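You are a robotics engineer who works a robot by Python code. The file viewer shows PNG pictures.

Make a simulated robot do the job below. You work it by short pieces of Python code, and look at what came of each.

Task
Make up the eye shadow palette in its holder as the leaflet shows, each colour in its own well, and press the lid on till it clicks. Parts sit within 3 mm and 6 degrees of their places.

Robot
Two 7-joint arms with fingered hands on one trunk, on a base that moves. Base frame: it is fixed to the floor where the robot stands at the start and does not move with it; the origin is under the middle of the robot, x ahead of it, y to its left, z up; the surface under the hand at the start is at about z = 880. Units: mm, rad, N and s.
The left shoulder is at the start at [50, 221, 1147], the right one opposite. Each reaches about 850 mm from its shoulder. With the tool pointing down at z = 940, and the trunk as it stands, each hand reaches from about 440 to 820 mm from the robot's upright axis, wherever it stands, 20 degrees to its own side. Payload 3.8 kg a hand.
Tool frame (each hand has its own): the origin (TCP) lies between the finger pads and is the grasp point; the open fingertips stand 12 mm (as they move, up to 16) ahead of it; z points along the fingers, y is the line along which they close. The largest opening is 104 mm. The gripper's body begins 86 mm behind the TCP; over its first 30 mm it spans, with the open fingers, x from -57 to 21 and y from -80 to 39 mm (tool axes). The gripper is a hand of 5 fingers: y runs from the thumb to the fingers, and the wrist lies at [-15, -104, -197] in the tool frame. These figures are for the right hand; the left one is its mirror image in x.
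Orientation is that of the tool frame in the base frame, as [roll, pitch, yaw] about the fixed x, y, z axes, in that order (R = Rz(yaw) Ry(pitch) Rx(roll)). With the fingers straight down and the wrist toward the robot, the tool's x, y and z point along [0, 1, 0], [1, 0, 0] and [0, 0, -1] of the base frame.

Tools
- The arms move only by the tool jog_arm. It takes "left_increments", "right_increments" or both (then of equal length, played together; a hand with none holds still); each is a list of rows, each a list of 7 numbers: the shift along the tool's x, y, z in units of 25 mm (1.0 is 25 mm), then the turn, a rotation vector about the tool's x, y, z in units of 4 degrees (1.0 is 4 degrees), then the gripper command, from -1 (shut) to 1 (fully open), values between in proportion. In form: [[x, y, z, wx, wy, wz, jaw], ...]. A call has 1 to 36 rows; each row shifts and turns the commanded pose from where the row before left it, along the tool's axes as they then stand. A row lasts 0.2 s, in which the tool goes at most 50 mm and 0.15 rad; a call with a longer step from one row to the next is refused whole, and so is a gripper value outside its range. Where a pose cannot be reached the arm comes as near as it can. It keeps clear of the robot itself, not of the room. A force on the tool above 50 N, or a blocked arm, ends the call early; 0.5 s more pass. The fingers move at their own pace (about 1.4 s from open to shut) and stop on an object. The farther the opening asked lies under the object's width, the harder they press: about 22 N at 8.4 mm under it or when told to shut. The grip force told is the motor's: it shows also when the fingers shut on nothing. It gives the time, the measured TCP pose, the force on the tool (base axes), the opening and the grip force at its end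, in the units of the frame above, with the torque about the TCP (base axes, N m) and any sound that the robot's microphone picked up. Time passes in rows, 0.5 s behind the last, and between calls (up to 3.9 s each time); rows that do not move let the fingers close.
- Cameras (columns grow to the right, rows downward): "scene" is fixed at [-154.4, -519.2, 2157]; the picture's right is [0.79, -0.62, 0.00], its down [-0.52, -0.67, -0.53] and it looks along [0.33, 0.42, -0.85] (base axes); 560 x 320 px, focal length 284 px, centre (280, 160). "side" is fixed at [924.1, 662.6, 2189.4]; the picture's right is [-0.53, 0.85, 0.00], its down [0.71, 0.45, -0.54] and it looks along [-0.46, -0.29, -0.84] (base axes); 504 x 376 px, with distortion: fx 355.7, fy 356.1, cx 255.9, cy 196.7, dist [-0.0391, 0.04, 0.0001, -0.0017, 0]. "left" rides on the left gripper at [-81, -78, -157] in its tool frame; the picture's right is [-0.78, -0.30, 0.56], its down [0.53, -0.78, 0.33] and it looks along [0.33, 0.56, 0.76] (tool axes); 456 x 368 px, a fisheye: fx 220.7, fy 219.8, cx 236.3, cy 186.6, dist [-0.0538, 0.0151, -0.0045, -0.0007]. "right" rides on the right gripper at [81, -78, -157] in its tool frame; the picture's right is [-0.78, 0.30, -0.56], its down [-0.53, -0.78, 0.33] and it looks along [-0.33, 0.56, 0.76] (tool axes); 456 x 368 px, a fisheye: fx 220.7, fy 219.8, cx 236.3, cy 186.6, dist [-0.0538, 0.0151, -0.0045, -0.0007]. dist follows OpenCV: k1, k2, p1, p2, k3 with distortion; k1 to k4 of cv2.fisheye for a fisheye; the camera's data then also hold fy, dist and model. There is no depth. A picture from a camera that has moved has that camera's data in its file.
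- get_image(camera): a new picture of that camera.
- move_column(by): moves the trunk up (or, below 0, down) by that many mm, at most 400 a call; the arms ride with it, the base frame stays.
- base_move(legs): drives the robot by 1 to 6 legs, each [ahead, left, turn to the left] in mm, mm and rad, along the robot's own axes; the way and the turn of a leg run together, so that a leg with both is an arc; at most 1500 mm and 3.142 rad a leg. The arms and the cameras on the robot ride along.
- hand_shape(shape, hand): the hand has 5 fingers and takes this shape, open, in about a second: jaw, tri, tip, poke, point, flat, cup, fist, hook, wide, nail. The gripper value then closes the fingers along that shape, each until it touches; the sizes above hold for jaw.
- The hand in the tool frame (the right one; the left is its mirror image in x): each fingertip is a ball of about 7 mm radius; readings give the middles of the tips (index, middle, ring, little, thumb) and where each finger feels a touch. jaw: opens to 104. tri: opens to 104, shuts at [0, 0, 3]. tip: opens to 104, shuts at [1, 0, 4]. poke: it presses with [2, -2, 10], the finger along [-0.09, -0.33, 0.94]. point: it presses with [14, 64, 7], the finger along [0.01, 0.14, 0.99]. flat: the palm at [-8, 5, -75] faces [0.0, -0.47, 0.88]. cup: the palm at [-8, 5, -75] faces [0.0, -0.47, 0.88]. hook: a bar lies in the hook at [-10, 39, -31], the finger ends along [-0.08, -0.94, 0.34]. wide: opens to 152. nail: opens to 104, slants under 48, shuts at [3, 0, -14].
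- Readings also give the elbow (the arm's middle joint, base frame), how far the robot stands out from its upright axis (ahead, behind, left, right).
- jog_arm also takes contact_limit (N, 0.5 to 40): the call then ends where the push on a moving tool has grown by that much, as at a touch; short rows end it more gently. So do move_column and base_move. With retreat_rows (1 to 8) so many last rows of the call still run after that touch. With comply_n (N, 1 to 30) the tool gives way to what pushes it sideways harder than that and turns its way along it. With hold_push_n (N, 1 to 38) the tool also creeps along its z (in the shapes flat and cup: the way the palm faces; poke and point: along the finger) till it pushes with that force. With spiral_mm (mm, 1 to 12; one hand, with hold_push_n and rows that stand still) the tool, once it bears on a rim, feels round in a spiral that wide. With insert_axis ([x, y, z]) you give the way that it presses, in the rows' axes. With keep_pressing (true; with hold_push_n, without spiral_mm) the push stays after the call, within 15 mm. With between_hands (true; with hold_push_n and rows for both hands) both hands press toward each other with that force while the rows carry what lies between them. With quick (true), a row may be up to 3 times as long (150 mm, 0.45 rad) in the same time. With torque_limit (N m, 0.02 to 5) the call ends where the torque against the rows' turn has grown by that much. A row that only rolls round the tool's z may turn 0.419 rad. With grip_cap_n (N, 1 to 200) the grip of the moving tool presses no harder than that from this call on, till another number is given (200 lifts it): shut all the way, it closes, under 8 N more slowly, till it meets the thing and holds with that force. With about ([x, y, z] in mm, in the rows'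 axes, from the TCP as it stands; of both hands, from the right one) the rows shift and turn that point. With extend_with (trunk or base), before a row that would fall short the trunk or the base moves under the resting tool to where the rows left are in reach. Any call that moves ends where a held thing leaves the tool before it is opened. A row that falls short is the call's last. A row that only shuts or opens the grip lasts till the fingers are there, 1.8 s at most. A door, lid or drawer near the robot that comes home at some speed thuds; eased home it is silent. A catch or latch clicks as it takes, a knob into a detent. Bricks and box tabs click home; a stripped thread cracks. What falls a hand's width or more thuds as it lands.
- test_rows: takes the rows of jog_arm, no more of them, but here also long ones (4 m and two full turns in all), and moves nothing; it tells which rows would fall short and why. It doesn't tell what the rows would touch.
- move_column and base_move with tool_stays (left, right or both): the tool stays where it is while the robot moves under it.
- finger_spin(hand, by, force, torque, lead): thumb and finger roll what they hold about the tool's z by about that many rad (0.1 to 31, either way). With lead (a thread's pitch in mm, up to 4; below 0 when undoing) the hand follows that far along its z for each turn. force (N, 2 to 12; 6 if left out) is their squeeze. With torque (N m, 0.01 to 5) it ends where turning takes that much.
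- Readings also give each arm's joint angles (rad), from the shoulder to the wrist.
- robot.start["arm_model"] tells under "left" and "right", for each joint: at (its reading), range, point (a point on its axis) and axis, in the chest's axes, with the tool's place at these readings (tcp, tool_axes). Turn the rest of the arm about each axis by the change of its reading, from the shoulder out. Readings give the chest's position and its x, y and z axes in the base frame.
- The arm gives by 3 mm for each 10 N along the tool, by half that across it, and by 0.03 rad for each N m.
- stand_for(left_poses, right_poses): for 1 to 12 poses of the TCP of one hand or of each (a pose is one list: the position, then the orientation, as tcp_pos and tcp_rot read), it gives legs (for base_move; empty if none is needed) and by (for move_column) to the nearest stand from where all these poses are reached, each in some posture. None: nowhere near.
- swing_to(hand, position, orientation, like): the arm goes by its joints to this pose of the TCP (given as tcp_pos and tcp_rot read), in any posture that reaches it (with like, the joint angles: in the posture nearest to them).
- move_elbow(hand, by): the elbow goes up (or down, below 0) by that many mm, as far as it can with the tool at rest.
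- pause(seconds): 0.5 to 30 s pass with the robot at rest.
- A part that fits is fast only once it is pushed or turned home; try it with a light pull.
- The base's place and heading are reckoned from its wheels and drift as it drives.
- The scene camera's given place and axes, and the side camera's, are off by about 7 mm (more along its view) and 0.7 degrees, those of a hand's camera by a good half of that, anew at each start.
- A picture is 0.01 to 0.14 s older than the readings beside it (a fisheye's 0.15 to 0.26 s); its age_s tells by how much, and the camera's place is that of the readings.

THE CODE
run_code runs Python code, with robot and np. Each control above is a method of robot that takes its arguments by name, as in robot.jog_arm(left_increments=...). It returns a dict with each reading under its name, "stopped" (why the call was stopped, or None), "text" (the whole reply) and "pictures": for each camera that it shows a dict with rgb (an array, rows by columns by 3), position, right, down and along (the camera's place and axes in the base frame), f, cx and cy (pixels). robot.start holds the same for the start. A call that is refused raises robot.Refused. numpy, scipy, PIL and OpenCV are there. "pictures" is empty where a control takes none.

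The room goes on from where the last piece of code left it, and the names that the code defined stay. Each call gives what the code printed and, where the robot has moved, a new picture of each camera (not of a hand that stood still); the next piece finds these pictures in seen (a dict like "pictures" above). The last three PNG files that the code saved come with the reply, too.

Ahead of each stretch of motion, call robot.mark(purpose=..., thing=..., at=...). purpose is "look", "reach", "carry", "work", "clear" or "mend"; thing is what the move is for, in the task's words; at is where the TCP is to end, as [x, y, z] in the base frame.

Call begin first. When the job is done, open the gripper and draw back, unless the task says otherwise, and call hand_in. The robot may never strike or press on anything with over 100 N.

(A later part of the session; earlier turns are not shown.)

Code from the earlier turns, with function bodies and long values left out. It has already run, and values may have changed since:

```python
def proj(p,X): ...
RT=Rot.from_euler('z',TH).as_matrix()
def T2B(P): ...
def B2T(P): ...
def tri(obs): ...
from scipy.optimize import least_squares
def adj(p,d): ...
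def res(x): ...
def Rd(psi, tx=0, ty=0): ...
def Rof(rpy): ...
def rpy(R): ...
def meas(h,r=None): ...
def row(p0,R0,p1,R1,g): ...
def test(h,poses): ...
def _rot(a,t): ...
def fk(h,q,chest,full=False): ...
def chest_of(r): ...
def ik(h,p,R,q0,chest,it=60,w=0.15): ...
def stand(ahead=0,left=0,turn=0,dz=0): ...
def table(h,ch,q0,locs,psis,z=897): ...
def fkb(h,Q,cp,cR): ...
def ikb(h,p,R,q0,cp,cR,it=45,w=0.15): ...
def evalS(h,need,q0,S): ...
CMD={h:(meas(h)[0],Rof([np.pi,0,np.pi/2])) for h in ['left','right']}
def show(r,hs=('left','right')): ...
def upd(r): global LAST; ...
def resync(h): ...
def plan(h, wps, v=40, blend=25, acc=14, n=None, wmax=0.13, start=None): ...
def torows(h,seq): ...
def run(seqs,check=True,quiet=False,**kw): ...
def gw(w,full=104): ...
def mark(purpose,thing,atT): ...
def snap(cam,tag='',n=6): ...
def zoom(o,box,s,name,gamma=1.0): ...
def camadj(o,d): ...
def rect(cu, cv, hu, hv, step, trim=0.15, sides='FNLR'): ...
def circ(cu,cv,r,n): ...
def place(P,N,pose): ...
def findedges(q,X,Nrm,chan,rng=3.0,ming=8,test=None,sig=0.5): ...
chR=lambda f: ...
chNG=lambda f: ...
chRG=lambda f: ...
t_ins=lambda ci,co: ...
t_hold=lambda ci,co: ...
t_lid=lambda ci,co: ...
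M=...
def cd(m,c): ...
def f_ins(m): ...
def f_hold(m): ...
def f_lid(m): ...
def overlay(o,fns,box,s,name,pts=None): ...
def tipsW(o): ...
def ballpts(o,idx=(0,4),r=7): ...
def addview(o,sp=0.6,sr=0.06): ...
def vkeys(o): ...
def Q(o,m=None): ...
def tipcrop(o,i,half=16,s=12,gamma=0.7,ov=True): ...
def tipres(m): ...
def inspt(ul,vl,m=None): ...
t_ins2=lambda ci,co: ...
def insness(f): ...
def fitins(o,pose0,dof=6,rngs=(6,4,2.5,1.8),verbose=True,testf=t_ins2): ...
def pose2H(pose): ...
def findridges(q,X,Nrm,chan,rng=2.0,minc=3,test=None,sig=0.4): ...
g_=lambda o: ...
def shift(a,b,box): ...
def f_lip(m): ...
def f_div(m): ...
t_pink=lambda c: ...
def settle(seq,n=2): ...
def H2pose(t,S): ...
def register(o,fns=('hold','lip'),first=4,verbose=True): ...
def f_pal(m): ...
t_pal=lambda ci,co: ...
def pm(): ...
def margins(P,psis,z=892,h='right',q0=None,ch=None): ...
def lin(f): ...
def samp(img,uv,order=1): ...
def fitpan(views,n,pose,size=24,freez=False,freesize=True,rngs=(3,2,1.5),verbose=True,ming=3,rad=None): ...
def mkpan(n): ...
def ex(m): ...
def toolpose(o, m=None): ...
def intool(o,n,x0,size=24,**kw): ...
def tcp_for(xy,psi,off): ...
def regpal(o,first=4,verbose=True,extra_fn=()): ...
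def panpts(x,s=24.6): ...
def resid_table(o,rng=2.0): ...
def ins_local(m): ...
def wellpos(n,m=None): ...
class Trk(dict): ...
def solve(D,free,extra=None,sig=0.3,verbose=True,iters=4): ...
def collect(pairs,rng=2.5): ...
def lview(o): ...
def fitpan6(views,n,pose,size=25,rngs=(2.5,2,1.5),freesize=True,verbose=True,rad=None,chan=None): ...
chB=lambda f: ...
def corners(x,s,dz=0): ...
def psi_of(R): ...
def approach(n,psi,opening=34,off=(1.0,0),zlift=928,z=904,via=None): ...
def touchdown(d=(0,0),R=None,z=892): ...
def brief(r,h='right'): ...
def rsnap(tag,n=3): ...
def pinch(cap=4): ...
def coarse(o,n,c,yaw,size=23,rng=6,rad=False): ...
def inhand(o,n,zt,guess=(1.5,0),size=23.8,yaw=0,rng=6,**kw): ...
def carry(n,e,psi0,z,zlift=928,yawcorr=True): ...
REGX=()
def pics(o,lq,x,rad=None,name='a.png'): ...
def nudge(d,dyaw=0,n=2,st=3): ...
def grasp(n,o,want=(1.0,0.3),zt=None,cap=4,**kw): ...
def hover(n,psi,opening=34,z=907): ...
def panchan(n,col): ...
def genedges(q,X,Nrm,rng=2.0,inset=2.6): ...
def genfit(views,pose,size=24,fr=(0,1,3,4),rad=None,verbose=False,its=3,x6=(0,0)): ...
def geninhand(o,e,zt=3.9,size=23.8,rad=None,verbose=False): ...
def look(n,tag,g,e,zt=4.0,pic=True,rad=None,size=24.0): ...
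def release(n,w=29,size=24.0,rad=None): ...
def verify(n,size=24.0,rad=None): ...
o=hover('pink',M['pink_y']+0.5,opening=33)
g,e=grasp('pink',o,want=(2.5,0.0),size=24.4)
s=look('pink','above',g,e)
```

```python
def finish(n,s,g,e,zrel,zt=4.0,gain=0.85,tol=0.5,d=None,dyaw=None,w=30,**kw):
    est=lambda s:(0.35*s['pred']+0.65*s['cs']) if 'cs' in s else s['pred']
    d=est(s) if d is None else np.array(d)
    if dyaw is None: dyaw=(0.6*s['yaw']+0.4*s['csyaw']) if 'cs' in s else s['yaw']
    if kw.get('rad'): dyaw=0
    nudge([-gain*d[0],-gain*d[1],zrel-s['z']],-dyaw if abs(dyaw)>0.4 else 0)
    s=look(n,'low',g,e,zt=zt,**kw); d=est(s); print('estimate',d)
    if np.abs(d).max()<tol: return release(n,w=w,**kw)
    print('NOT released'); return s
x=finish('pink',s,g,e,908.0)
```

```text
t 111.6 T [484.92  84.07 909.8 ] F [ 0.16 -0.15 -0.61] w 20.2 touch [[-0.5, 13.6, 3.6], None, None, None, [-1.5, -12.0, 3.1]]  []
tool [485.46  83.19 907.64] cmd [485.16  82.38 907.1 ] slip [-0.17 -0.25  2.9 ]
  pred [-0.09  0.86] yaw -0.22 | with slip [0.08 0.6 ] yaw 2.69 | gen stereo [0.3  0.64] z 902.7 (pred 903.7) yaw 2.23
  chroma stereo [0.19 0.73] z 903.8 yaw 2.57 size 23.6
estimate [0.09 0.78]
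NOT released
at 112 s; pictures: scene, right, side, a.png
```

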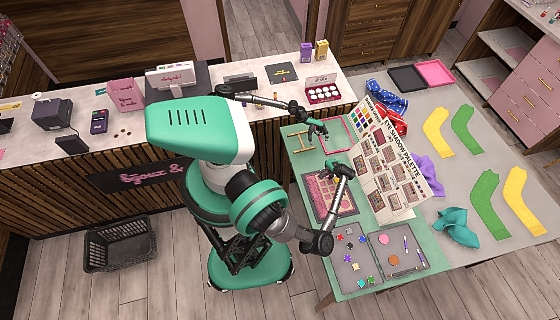

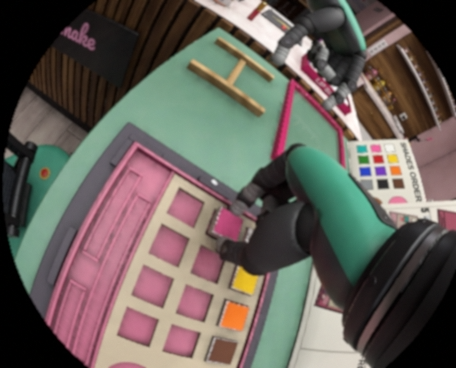

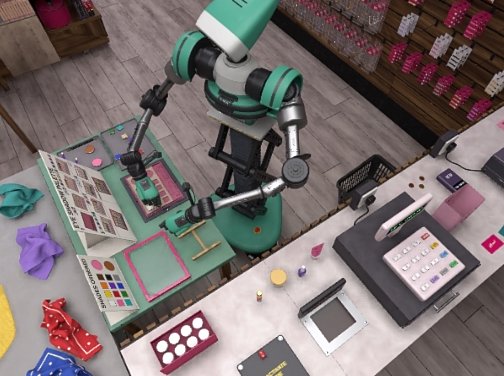

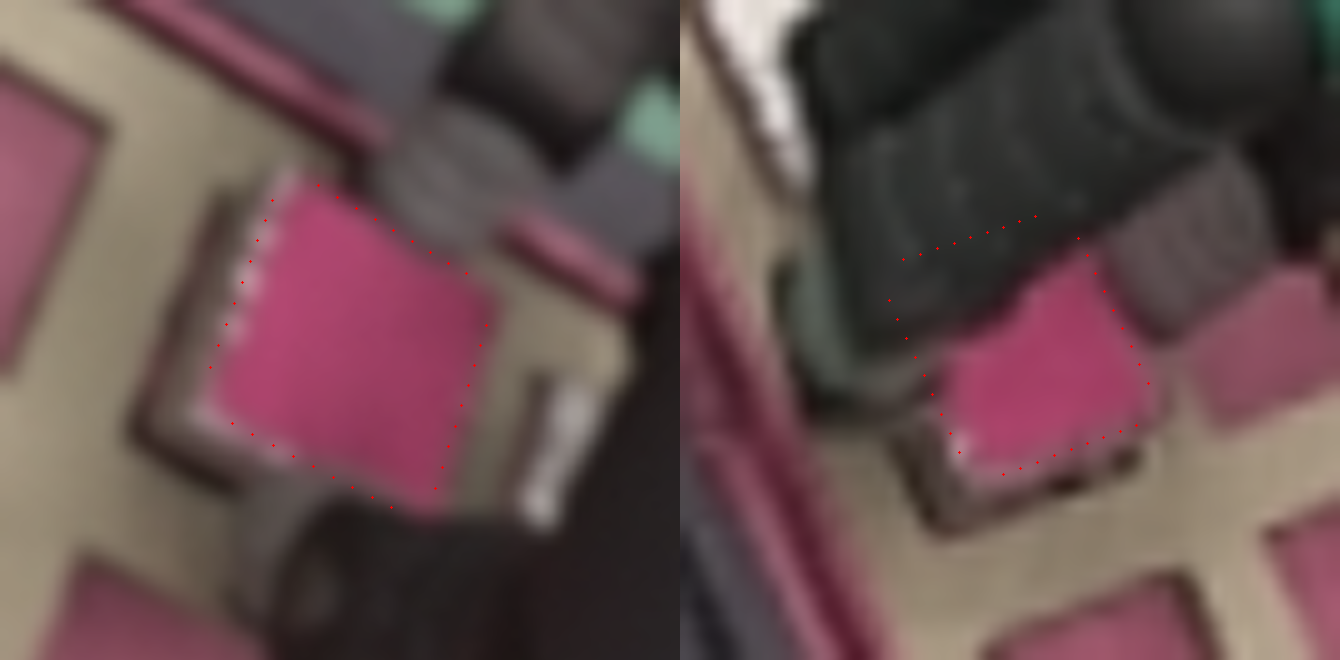

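```python
nudge([-0.05,-0.6,0],-2.2,n=1,st=3)
s=look('pink','low2',g,e)
if np.abs(s['cs']).max()<0.5 and abs(s['csyaw'])<2: x=release('pink',w=30)
```

```text
t 112.5 T [486.3   81.95 908.5 ] F [ 0.42 -0.12 -0.34] w 18.8 touch [[0.2, 13.3, 4.9], None, None, None, [-0.9, -13.6, 3.8]]  []
tool [485.85  82.27 908.33] cmd [485.11  81.78 907.1 ] slip [0.19 0.2  7.03]
  pred [0.36 0.05] yaw -2.74 | with slip [0.18 0.26] yaw 4.29 | gen stereo [ 0.21 -0.16] z 903.9 (pred 904.3) yaw 2.90
  chroma stereo [ 0.73 -0.75] z 904.0 yaw -0.81 size 23.6
at 113 s; pictures: scene, side, a.png
```

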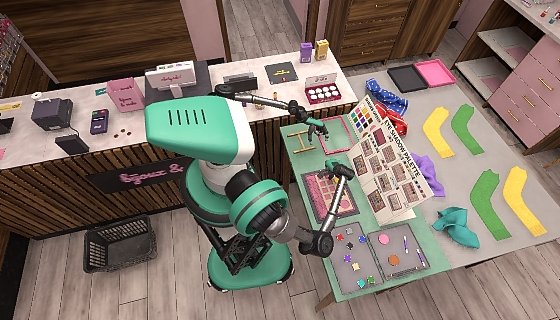

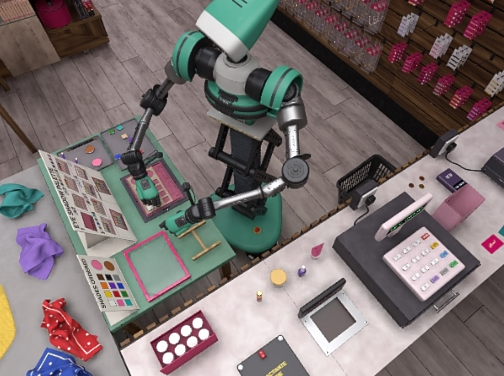

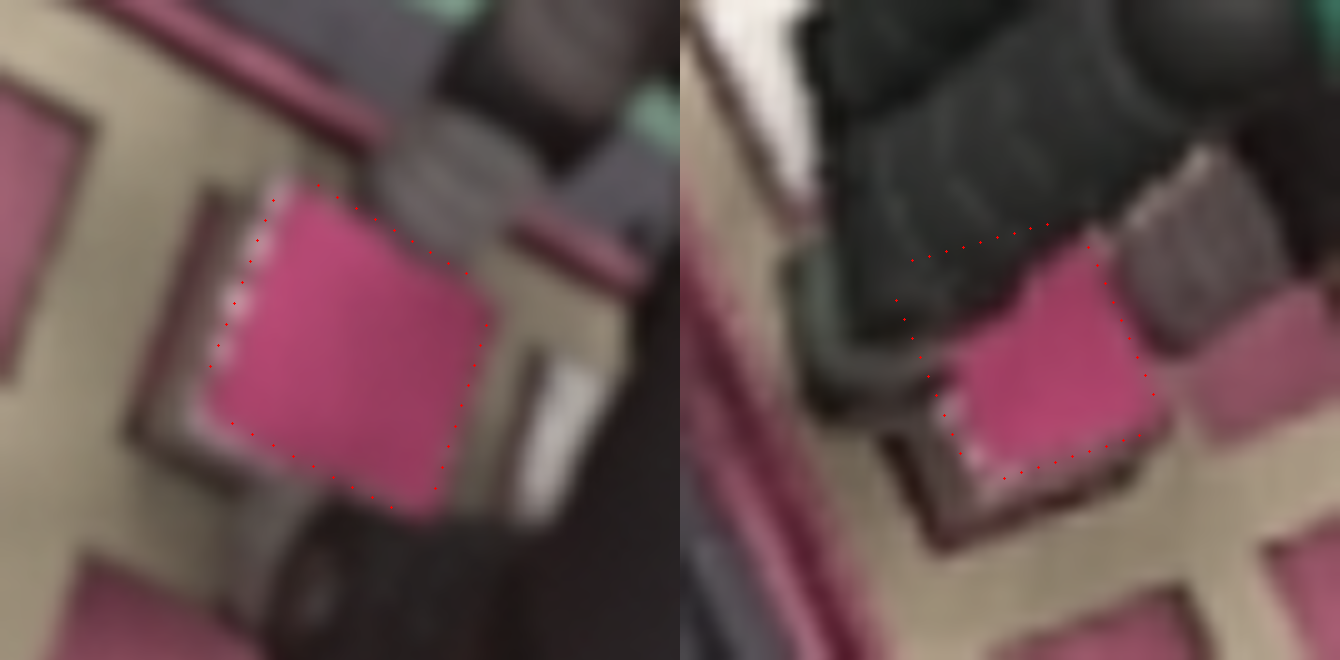

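```python
nudge([-0.45,0.4,0],0,n=1,st=2)
s=look('pink','low3',g,e)
if np.abs(s['cs']).max()<0.6 and abs(s['csyaw'])<2.5: x=release('pink',w=30)
```

```text
t 113.4 T [484.05  83.57 910.1 ] F [ 0.11 -0.05 -0.24] w 19.1 touch [[0.6, 12.9, 3.8], None, None, None, [0.5, -13.2, 4.2]]  []
tool [485.1   82.58 907.74] cmd [484.66  82.18 907.1 ] slip [ 0.05 -1.18  2.55]
  pred [-0.4   0.36] yaw -2.75 | with slip [-0.54 -0.81] yaw -0.20 | gen stereo [ 0.14 -0.52] z 902.1 (pred 903.8) yaw -0.80
  chroma stereo [ 0.01 -0.46] z 903.3 yaw -0.83 size 23.6
t 114.9 T [484.17  83.3  910.3 ] F [ 0.18 -0.29  0.09] w 29.0 touch [[2.9, 24.0, 11.4], None, None, None, None]  []
pink gen: off [-0.21  0.04] z 896.2 yaw -0.4 tilt [0.61 3.81] size 25.3
pink chroma: off [-0.32  0.26] z 896.9 yaw -0.2 tilt [-0.57  1.33] size 24.3
at 115 s; pictures: scene, right, side, a.png
```

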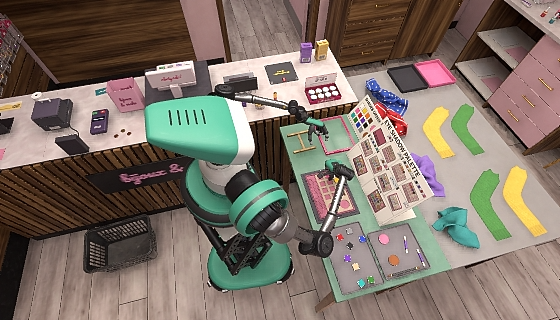

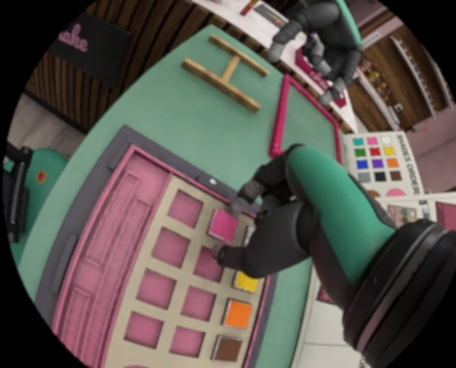

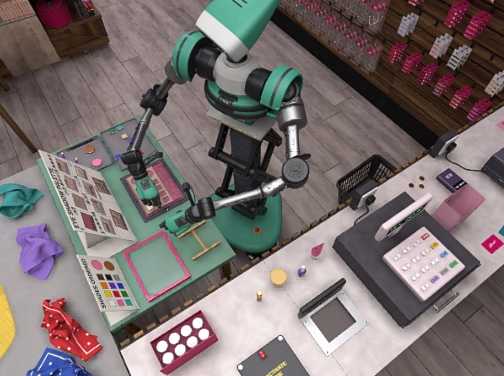

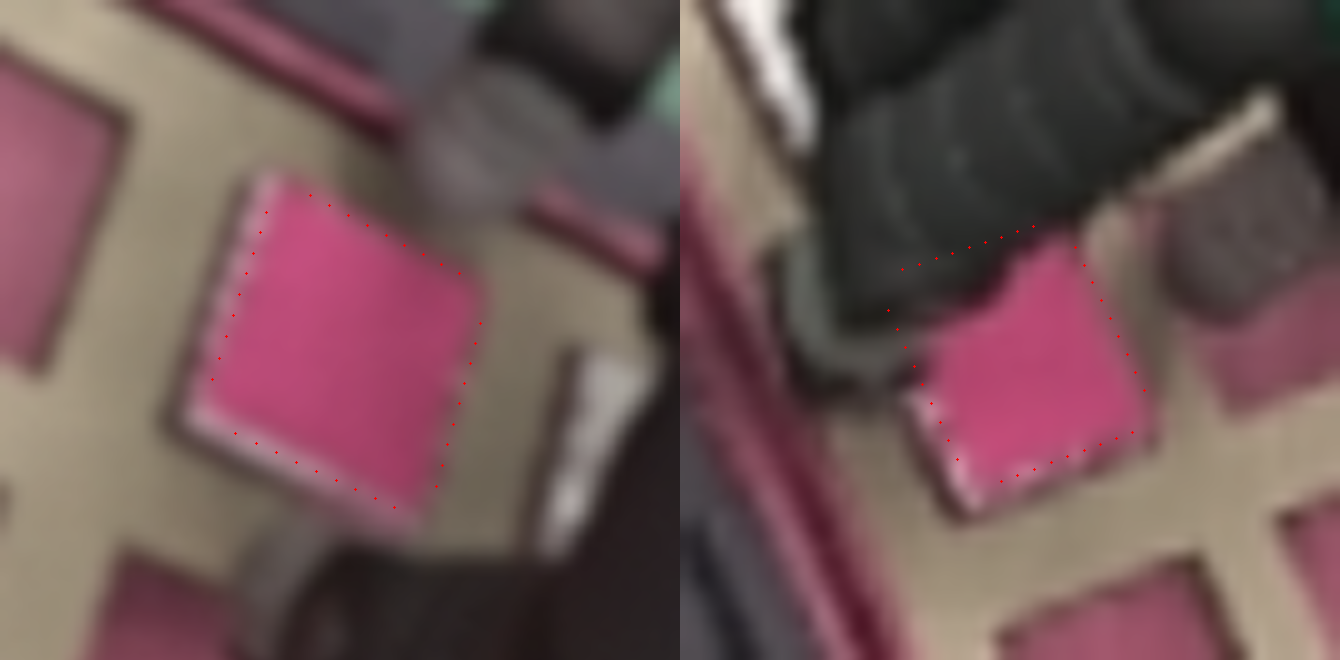

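```python
def finish(n,s,g,e,zrel,zt=4.0,gain=0.8,tol=0.6,w=30,retry=1,**kw):
    est=lambda s:(0.2*s['pred']+0.8*s['cs']) if 'cs' in s else s['pred']
    ey=lambda s:0 if kw.get('rad') else ((0.3*s['yaw']+0.7*s['csyaw']) if 'cs' in s else s['yaw'])
    for k in range(retry+1):
        d=est(s); dy=ey(s)
        nudge([-gain*d[0],-gain*d[1],(zrel-s['z']) if k==0 else 0],-dy if abs(dy)>0.8 else 0,n=2 if k==0 else 1,st=2)
        s=look(n,'low',g,e,zt=zt,**kw); d=est(s); print('estimate',d,'yaw %.1f'%ey(s))
        if np.abs(d).max()+0.1*abs(ey(s))<tol+0.1: return release(n,w=w,**kw)
    print('NOT released'); return s
o=hover('purple',M['purple_y']+90.5)
g,e=grasp('purple',o,want=(1.5,0.3),size=24.4)
carry('purple',e,90,908.5)
s=look('purple','above',g,e)
x=finish('purple',s,g,e,905.8,retry=0)
```

```text
t 118.4 T [ 430.95 -325.08  908.6 ] F [ 0.01 -0.1   0.02] w 31.2 touch None  []
 purple [ 431.16 -323.45  891.64   75.14   24.6 ] [34] mad 0.14
seen at [-0.87  1.66  0.69]
t 120.1 T [ 434.65 -323.55  896.2 ] F [-0.02 -0.45  0.8 ] w 35.1 touch [[3.9, 25.3, 11.4], None, None, None, None] STOP []
t 121.2 T [ 434.62 -323.23  896.2 ] F [-0.06  0.2   1.25] w 22.7 touch [[1.7, 13.2, 6.3], None, None, None, [-0.1, -12.9, 2.6]]  []
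 purple [ 431.35 -324.57  891.94   75.63   24.1 ] [34] mad 0.30
in hand [ 2.45 -0.75  0.7 ]
t 125.0 T [484.24  10.81 909.3 ] F [-0.3   0.1  -0.27] w 22.9 touch [[0.3, 11.9, 3.7], None, None, None, [0.3, -13.6, 3.4]]  []
tool [484.51  11.63 908.29] cmd [485.3   10.03 908.5 ] slip [-0.19  0.61  1.7 ]
  pred [-0.8   1.65] yaw -0.39 | with slip [-0.59  2.25] yaw 1.31 | gen stereo [-0.34  1.78] z 905.2 (pred 904.3) yaw -2.44
  chroma stereo [-0.29  2.06] z 904.0 yaw -1.91 size 24.9
t 125.9 T [485.03   9.52 906.4 ] F [ 0.21 -0.29  0.14] w 22.9 touch [[-0.4, 12.5, 4.2], None, None, None, [-0.1, -13.9, 3.0]]  []
tool [485.14   9.14 905.93] cmd [485.61   8.44 906.01] slip [-0.13  0.7   1.59]
  pred [-0.15 -0.92] yaw 1.14 | with slip [-0.03 -0.22] yaw 2.74 | gen stereo [1.74 0.8 ] z 899.8 (pred 901.9) yaw -1.00
  chroma stereo [ 0.35 -0.44] z 901.6 yaw -0.24 size 24.8
estimate [ 0.25 -0.53] yaw 0.2
t 127.4 T [485.12   9.56 906.2 ] F [-0.02  0.05  0.31] w 30.8 touch None  []
purple gen: off [ 0.56 -0.11] z 898.3 yaw -0.3 tilt [ 2.14 -3.83] size 22.8
purple chroma: off [0.68 0.1 ] z 897.0 yaw 0.6 tilt [-0.01 -1.13] size 24.6
at 127 s; pictures: scene, right, side, b.png, a.png
```

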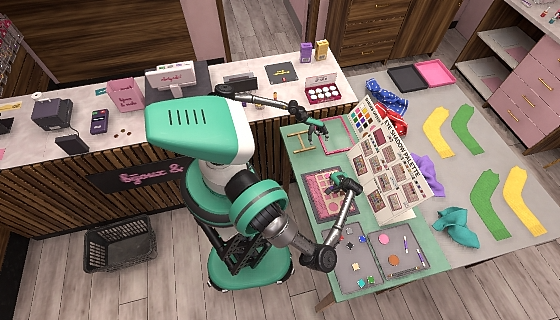

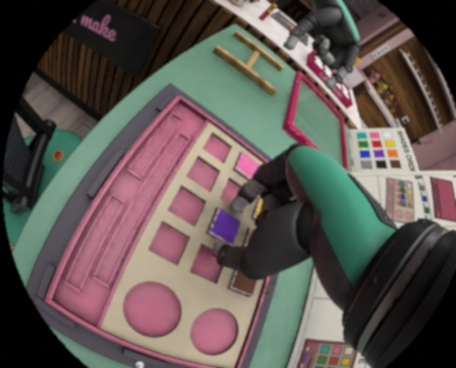

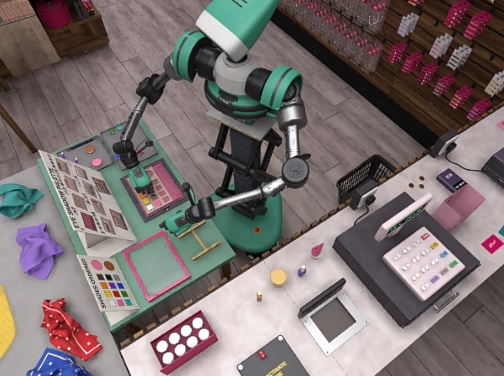

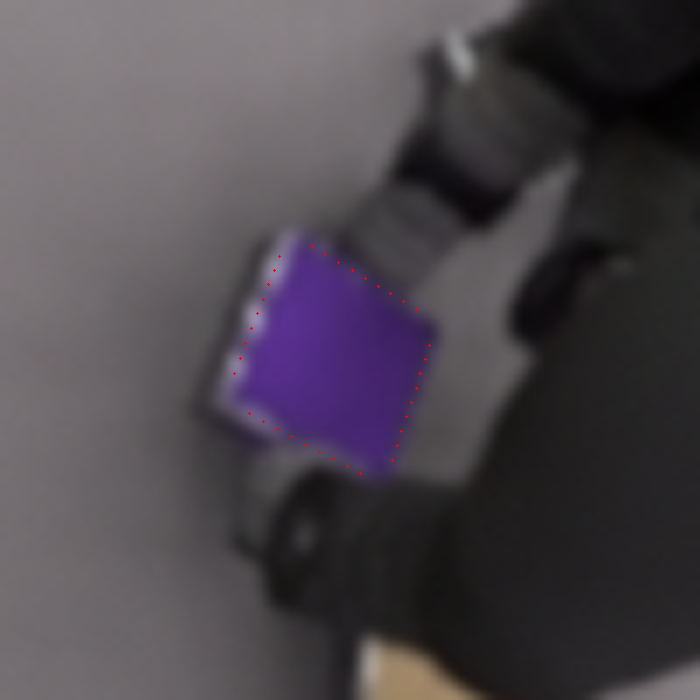

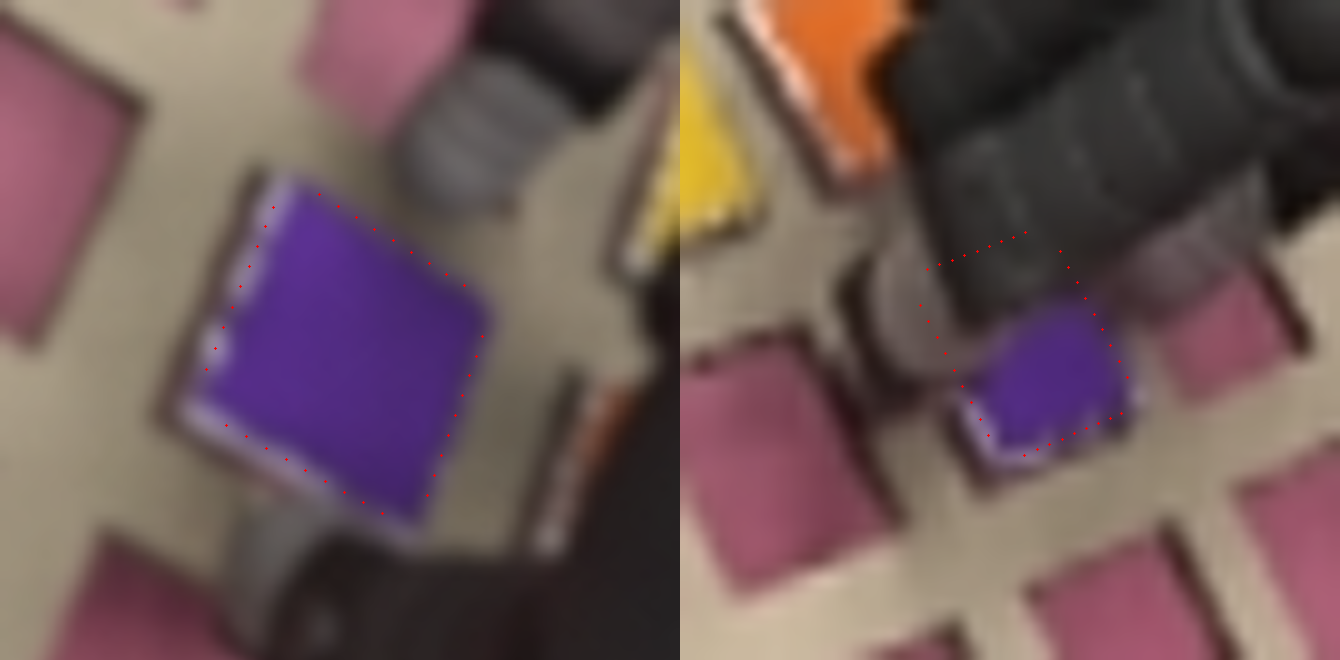

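```python
o=hover('red',M['red_y']+0.5)
g,e=grasp('red',o,want=(1.5,0.3),size=24.4)
carry('red',e,0,914.5)
s=look('red','above',g,e)
x=finish('red',s,g,e,910.6,retry=0)
```

```text
t 131.0 T [ 431.54 -228.89  908.2 ] F [0.05 0.24 0.2 ] w 33.9 touch None  []
    red [ 434.27 -228.72  891.64   16.72   24.52] [34] mad 0.07
seen at [-0.38  2.78  0.31]
t 132.7 T [ 433.88 -229.49  896.2 ] F [-0.51 -0.33  0.7 ] w 35.3 touch [[3.2, 25.8, 12.6], None, None, None, None] STOP []
t 134.0 T [ 434.1  -229.51  896.3 ] F [0.2  0.14 0.9 ] w 23.9 touch [[0.1, 13.7, 4.8], None, None, None, [-0.3, -13.2, 3.1]]  []
    red [ 433.37 -227.26  891.05   18.54   24.1 ] [33] mad 0.29
in hand [ 2.01 -0.23  2.09]
t 137.5 T [480.9   45.76 915.4 ] F [-0.17 -0.25 -0.36] w 21.0 touch [[0.5, 12.9, 4.2], None, None, None, [0.5, -12.8, 5.2]]  []
tool [481.61  43.38 913.9 ] cmd [483.05  44.35 914.5 ] slip [ 0.74  0.24 -1.62]
  pred [-1.44 -0.96] yaw -0.37 | with slip [-1.16 -0.23] yaw -2.00 | gen stereo [-1.06 -1.09] z 909.1 (pred 909.9) yaw -1.14
  chroma stereo [-3.68  2.12] z 915.3 yaw 0.37 size 23.1
t 138.4 T [483.45  44.7  912.6 ] F [-0.04 -0.15  0.04] w 21.0 touch [[-0.2, 12.7, 4.0], None, None, None, [0.1, -12.9, 5.1]]  []
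tool [483.97  42.95 910.68] cmd [485.64  43.14 911.2 ] slip [ 0.47  0.14 -1.59]
  pred [ 0.93 -1.39] yaw -0.30 | with slip [ 1.09 -0.93] yaw -1.89 | gen stereo [ 0.81 -1.32] z 907.1 (pred 906.7) yaw -2.69
  chroma stereo [ 0.41 -0.3 ] z 907.6 yaw -1.51 size 24.1
estimate [ 0.51 -0.52] yaw -1.1
t 139.9 T [483.45  44.7  912.6 ] F [ 0.06 -0.07 -0.14] w 29.4 touch None  []
red gen: off [ 0.43 -0.86] z 899.1 yaw -1.0 tilt [  2.04 -15.14] size 23.7
red chroma: off [ 1.34 -0.98] z 897.4 yaw -1.9 tilt [ -2.66 -11.76] size 24.5
at 140 s; pictures: scene, right, side, b.png, a.png
```

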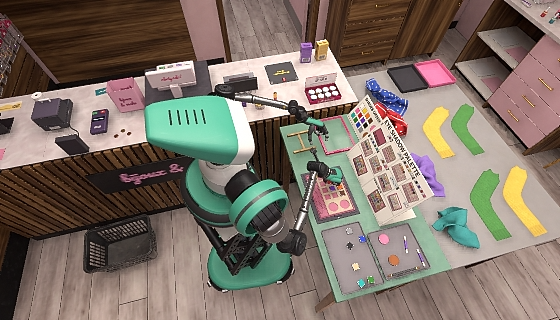

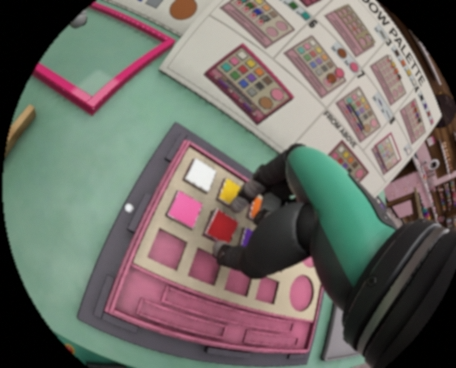

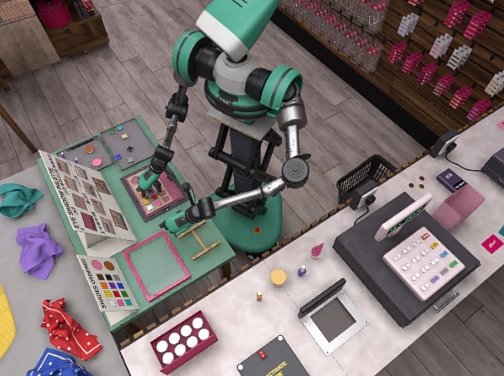

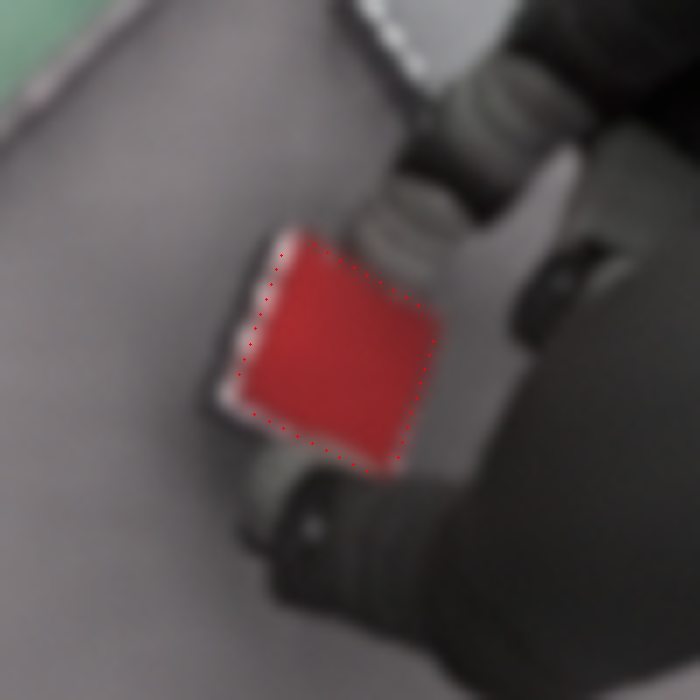

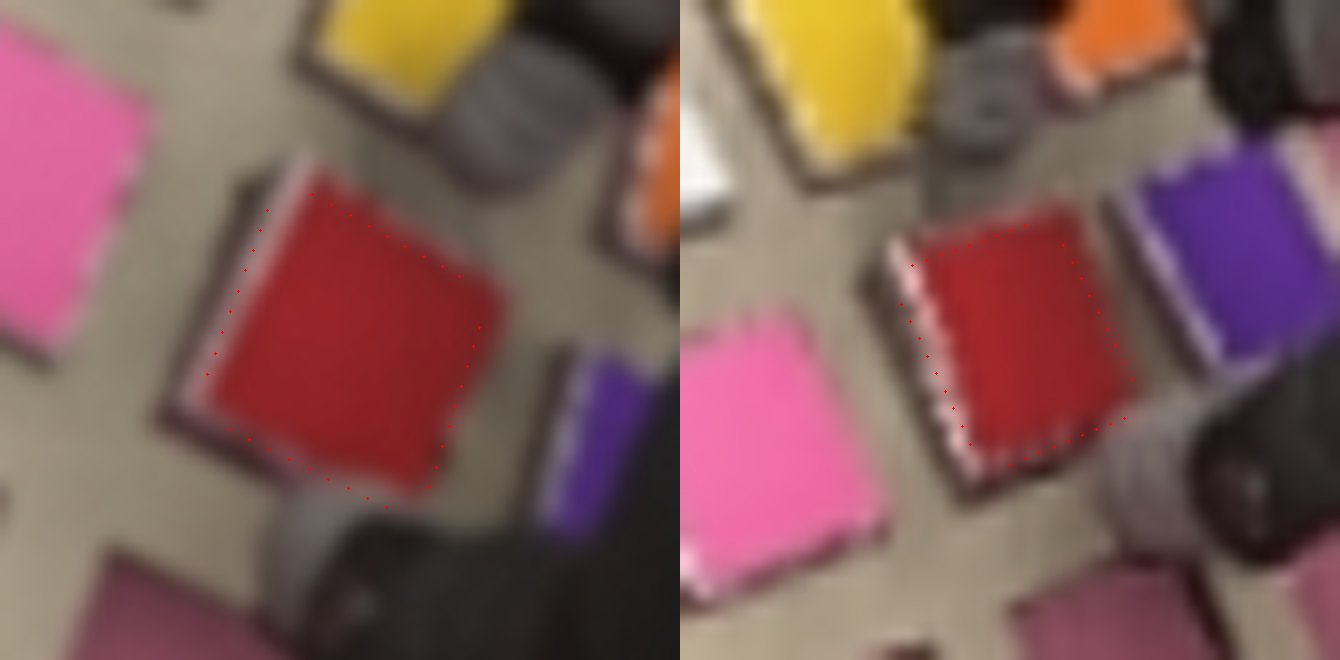

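```python
c=B2T(CMD['right'][0]); mark('mend','red pan',c+[-5.5,1.2,-2.2])
seq=plan('right',[(c+[-2.8,0.3,-0.5],None,None),(c+[-3.5,0.5,-2.2],None,None),(c+[-5.5,1.2,-2.2],None,None)],v=1.6,acc=1.5,blend=1)
r=run({'right':settle(seq,2)},contact_limit=3,quiet=True,check=False); brief(r)
x=verify('red')
```

```text
t 141.5 T [478.13  46.82 910.3 ] F [0.01 0.4  0.17] w 29.4 touch None  []
red gen: off [-0.42 -0.58] z 897.2 yaw -0.4 tilt [ 2.27 -2.59] size 23.9
red chroma: off [ 0.84 -1.3 ] z 894.7 yaw 0.2 tilt [-2.03  0.06] size 24.8
at 142 s; pictures: scene, right, side, a.png
```

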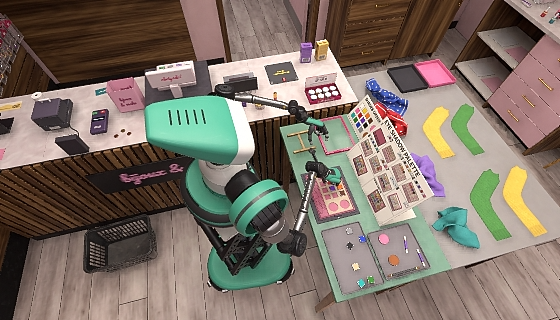

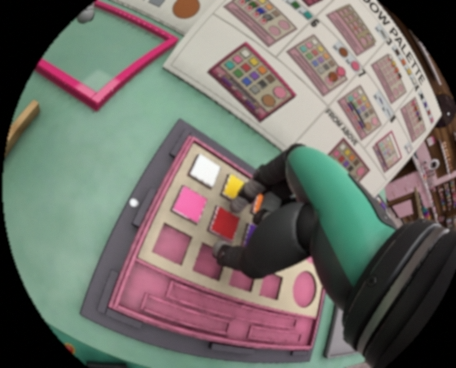

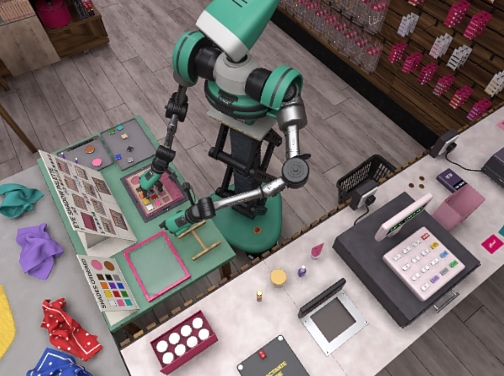

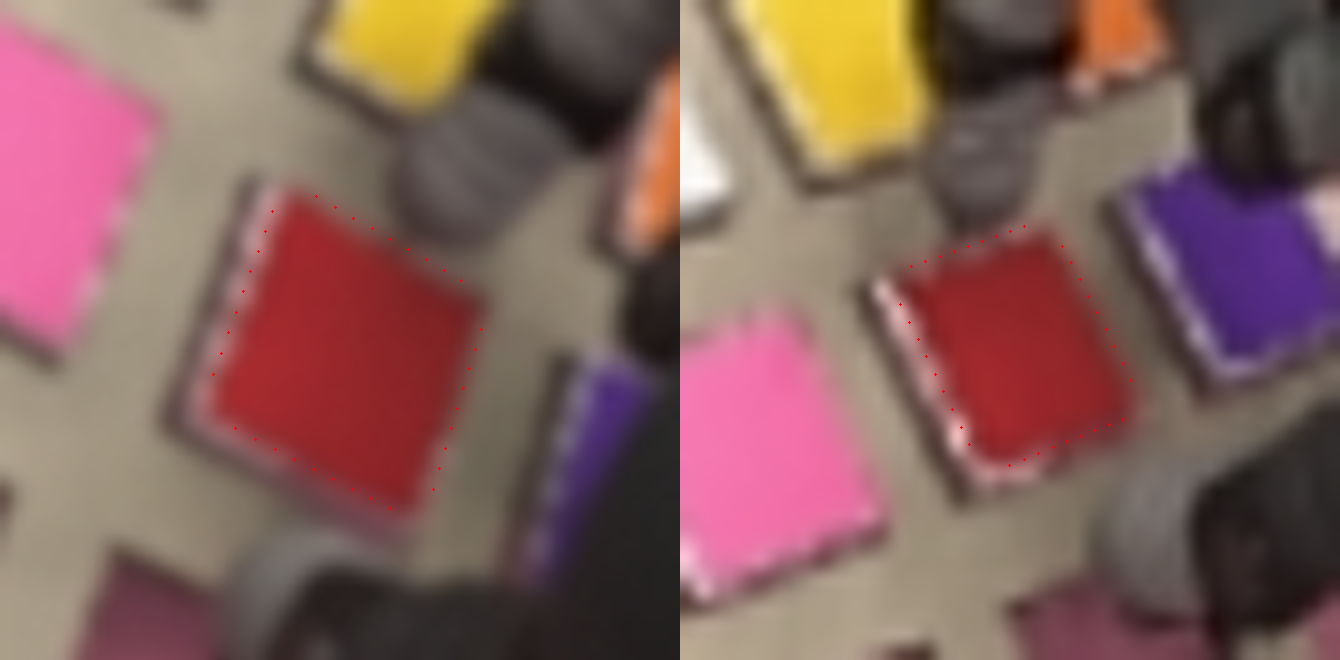

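```python
def chromafit(views,n,pose,size,zsig=0.5,rad=None):
    x=np.r_[pose[:4],size].astype(float); z0=pose[2]; fr=[0,1,2,4]+([] if rad else [3])
    def mod(x):
        P,N=rect(0,0,x[4]/2,x[4]/2,12) if not rad else circ(0,0,x[4]/2,48); return place(P,N,x[:4])
    for rng in (2.0,1.5,1.2):
        DD=[]
        for o in views:
            q=Q(o); col=samp(views[0]['f32'],proj(Q(views[0]),T2B(x[:3]))[None])[0]; X,N=mod(x); cn=col/np.linalg.norm(col)
            E,nn,ok=findedges(q,X,N,panchan(n,col),rng,ming=6,sig=0.6,test=lambda ci,co:np.linalg.norm(ci/np.linalg.norm(ci,axis=1,keepdims=True)-cn,axis=1)<0.17)
            DD.append((q,E,nn,ok))
        def res(y):
            z=x.copy(); z[fr]=y; X=mod(z)[0]
            e=np.concatenate([np.sum((proj(q,X[ok])-E[ok])*nn[ok],1) for q,E,nn,ok in DD])
            return np.r_[np.sign(e)*np.sqrt(0.09*np.log1p(e*e/0.09)),(z[2]-z0)/zsig*0.7,(z[4]-size)*0.7]
        s=least_squares(res,x[fr]); x[fr]=s.x
    return x
def look(n,tag,g,e,zt=4.2,pic=True,rad=None,size=24.2):
    o=rsnap(tag+'_'+n); regpal(o,4,False,REGX); p,R=toolpose(o); w=wellpos(n); Rt=RT.T@R
    pred=B2T(p+R@np.array([e[0],e[1],zt])); lq=snap('left',tag+'_'+n,3); lview(lq); yaw=lambda a:(a-M['pyaw']+45)%90-45
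    a=pred[:2]-w; res=dict(o=o,lq=lq,pred=a,yaw=yaw(psi_of(R)+e[2]),z=p[2])
    print('tool',B2T(p),'cmd',B2T(CMD['right'][0]),'pred',a,'yaw %.2f'%res['yaw'])
    if n not in('brown','black','grey','white'):
        x1=chromafit([o],n,[*pred,psi_of(R)+e[2]],size,rad=rad); xc=chromafit([o,lq],n,[*pred,psi_of(R)+e[2]],size,rad=rad)
    else:
        eo,x1=geninhand(o,e,zt,size=23.8); x1[:2]+=(Rt@[0.45,-0.35,0])[:2]
        xc=genfit([o,lq],x1[:4],x1[4],fr=(0,1,2,3,4)); xc[0]-=0.35; xc[:2]=(xc[:2]+x1[:2])/2
    print('  right',x1[:2]-w,'yaw %.2f'%yaw(x1[3]),'size %.1f'%x1[4],'| both',xc[:2]-w,'dz %.1f'%(xc[2]-pred[2]),'yaw %.2f'%yaw(xc[3]),'size %.1f'%xc[4])
    res['cs']=xc[:2]-w; res['csyaw']=yaw(xc[3])
    if pic: pics(o,lq,np.r_[xc[:4],size],rad)
    return res
o=hover('black',M['black_y']+0.3)
g,e=grasp('black',o,want=(1.0,0.7),size=23.4)
eg,_=geninhand(g,e); print(eg); e=np.array([eg[0]+0.5,eg[1]-0.35,eg[2]])
carry('black',e,90,914)
s=look('black','above',g,e)
```

```text
t 144.6 T [ 462.58 -275.73  907.4 ] F [-0.58 -0.12 -0.33] w 32.4 touch None  []
  black [ 463.22 -274.02  891.64   35.98   23.57] [36] mad 0.23
seen at [0.65 2.56 0.41]
t 146.3 T [ 463.03 -274.55  896.6 ] F [-0.49  0.11  2.  ] w 32.8 touch [[2.4, 25.7, 13.2], None, None, None, [3.9, -29.6, 11.5]] STOP []
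t 147.1 T [ 463.13 -274.51  896.5 ] F [ 0.37 -0.15  1.35] w 22.9 touch [[0.6, 15.3, 6.9], None, None, None, [0.6, -12.8, 2.3]]  []
  black [ 463.61 -274.33  892.71   36.23   23.28] [30] mad 0.23
in hand [0.76 0.71 0.23]
[ 0.68  1.51 -0.28 23.5 ]
t 150.8 T [483.82 -27.98 913.2 ] F [0.19 0.28 0.08] w 21.5 touch [[-0.7, 13.2, 3.9], None, None, None, [1.1, -13.2, 2.8]]  []
tool [483.16 -28.83 912.03] cmd [483.98 -28.9  914.  ] pred [-0.81  0.08] yaw -0.32
  right [-0.45 -0.59] yaw 1.04 size 23.9 | both [-0.3  -0.31] dz -0.4 yaw 1.18 size 24.0
at 151 s; pictures: scene, right, side, b.png, a.png
```

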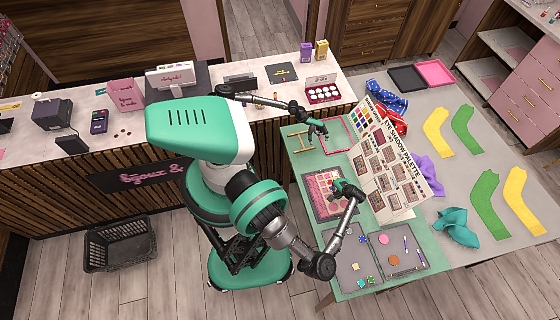

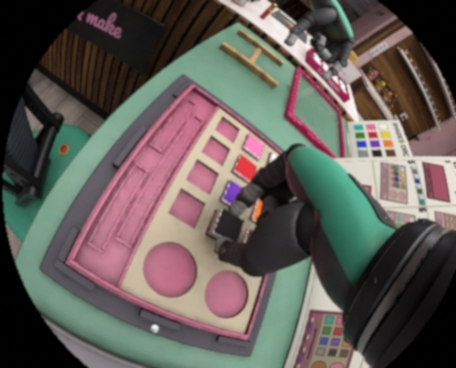

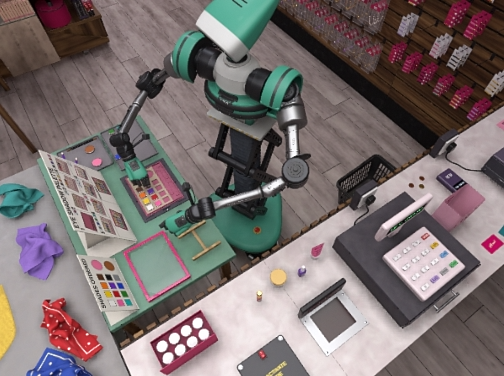

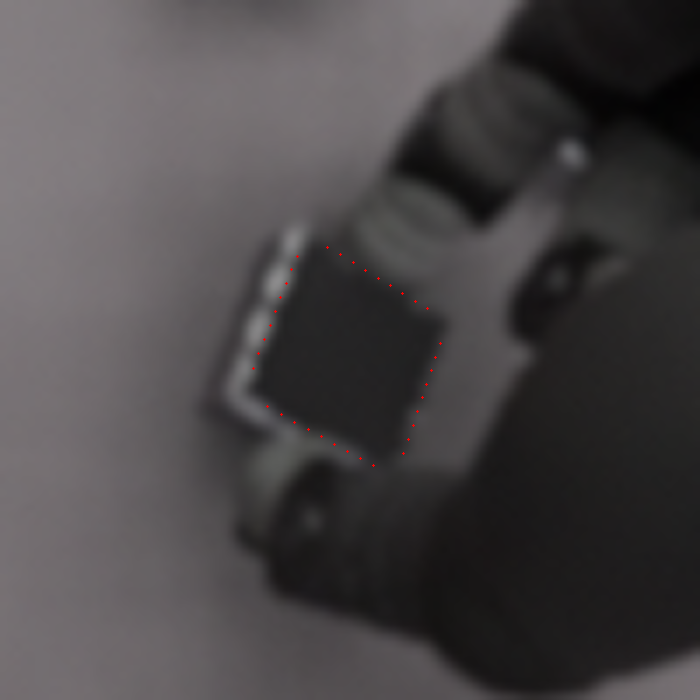

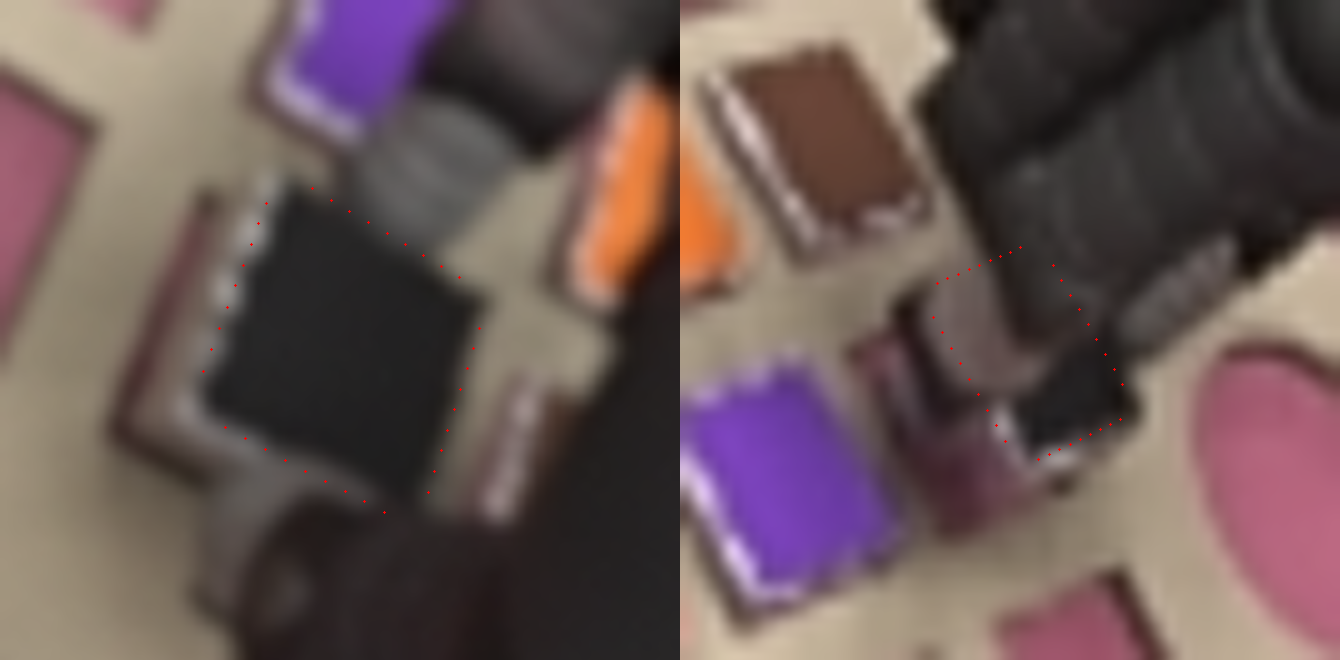

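```python
x=finish('black',s,g,e,910.4,gain=0.6,retry=1)
```

```text
t 151.7 T [485.18 -27.6  912.9 ] F [ 0.09 -0.19  0.08] w 20.7 touch [[0.4, 12.7, 4.6], None, None, None, [-0.2, -13.3, 4.8]]  []
tool [483.32 -28.92 910.67] cmd [484.22 -28.76 912.37] pred [-0.65 -0.01] yaw -0.33
  right [-0.95 -0.74] yaw -1.91 size 23.9 | both [-0.35 -0.02] dz -2.3 yaw -1.91 size 24.3
estimate [-0.41 -0.02] yaw -1.4
t 153.3 T [485.18 -27.6  913.  ] F [ 0.   -0.18  0.11] w 29.0 touch None  []
black gen: off [-0.52  0.13] z 899.3 yaw -0.1 tilt [ 2.06 -0.77] size 23.2
at 153 s; pictures: scene, right, side, a.png
```

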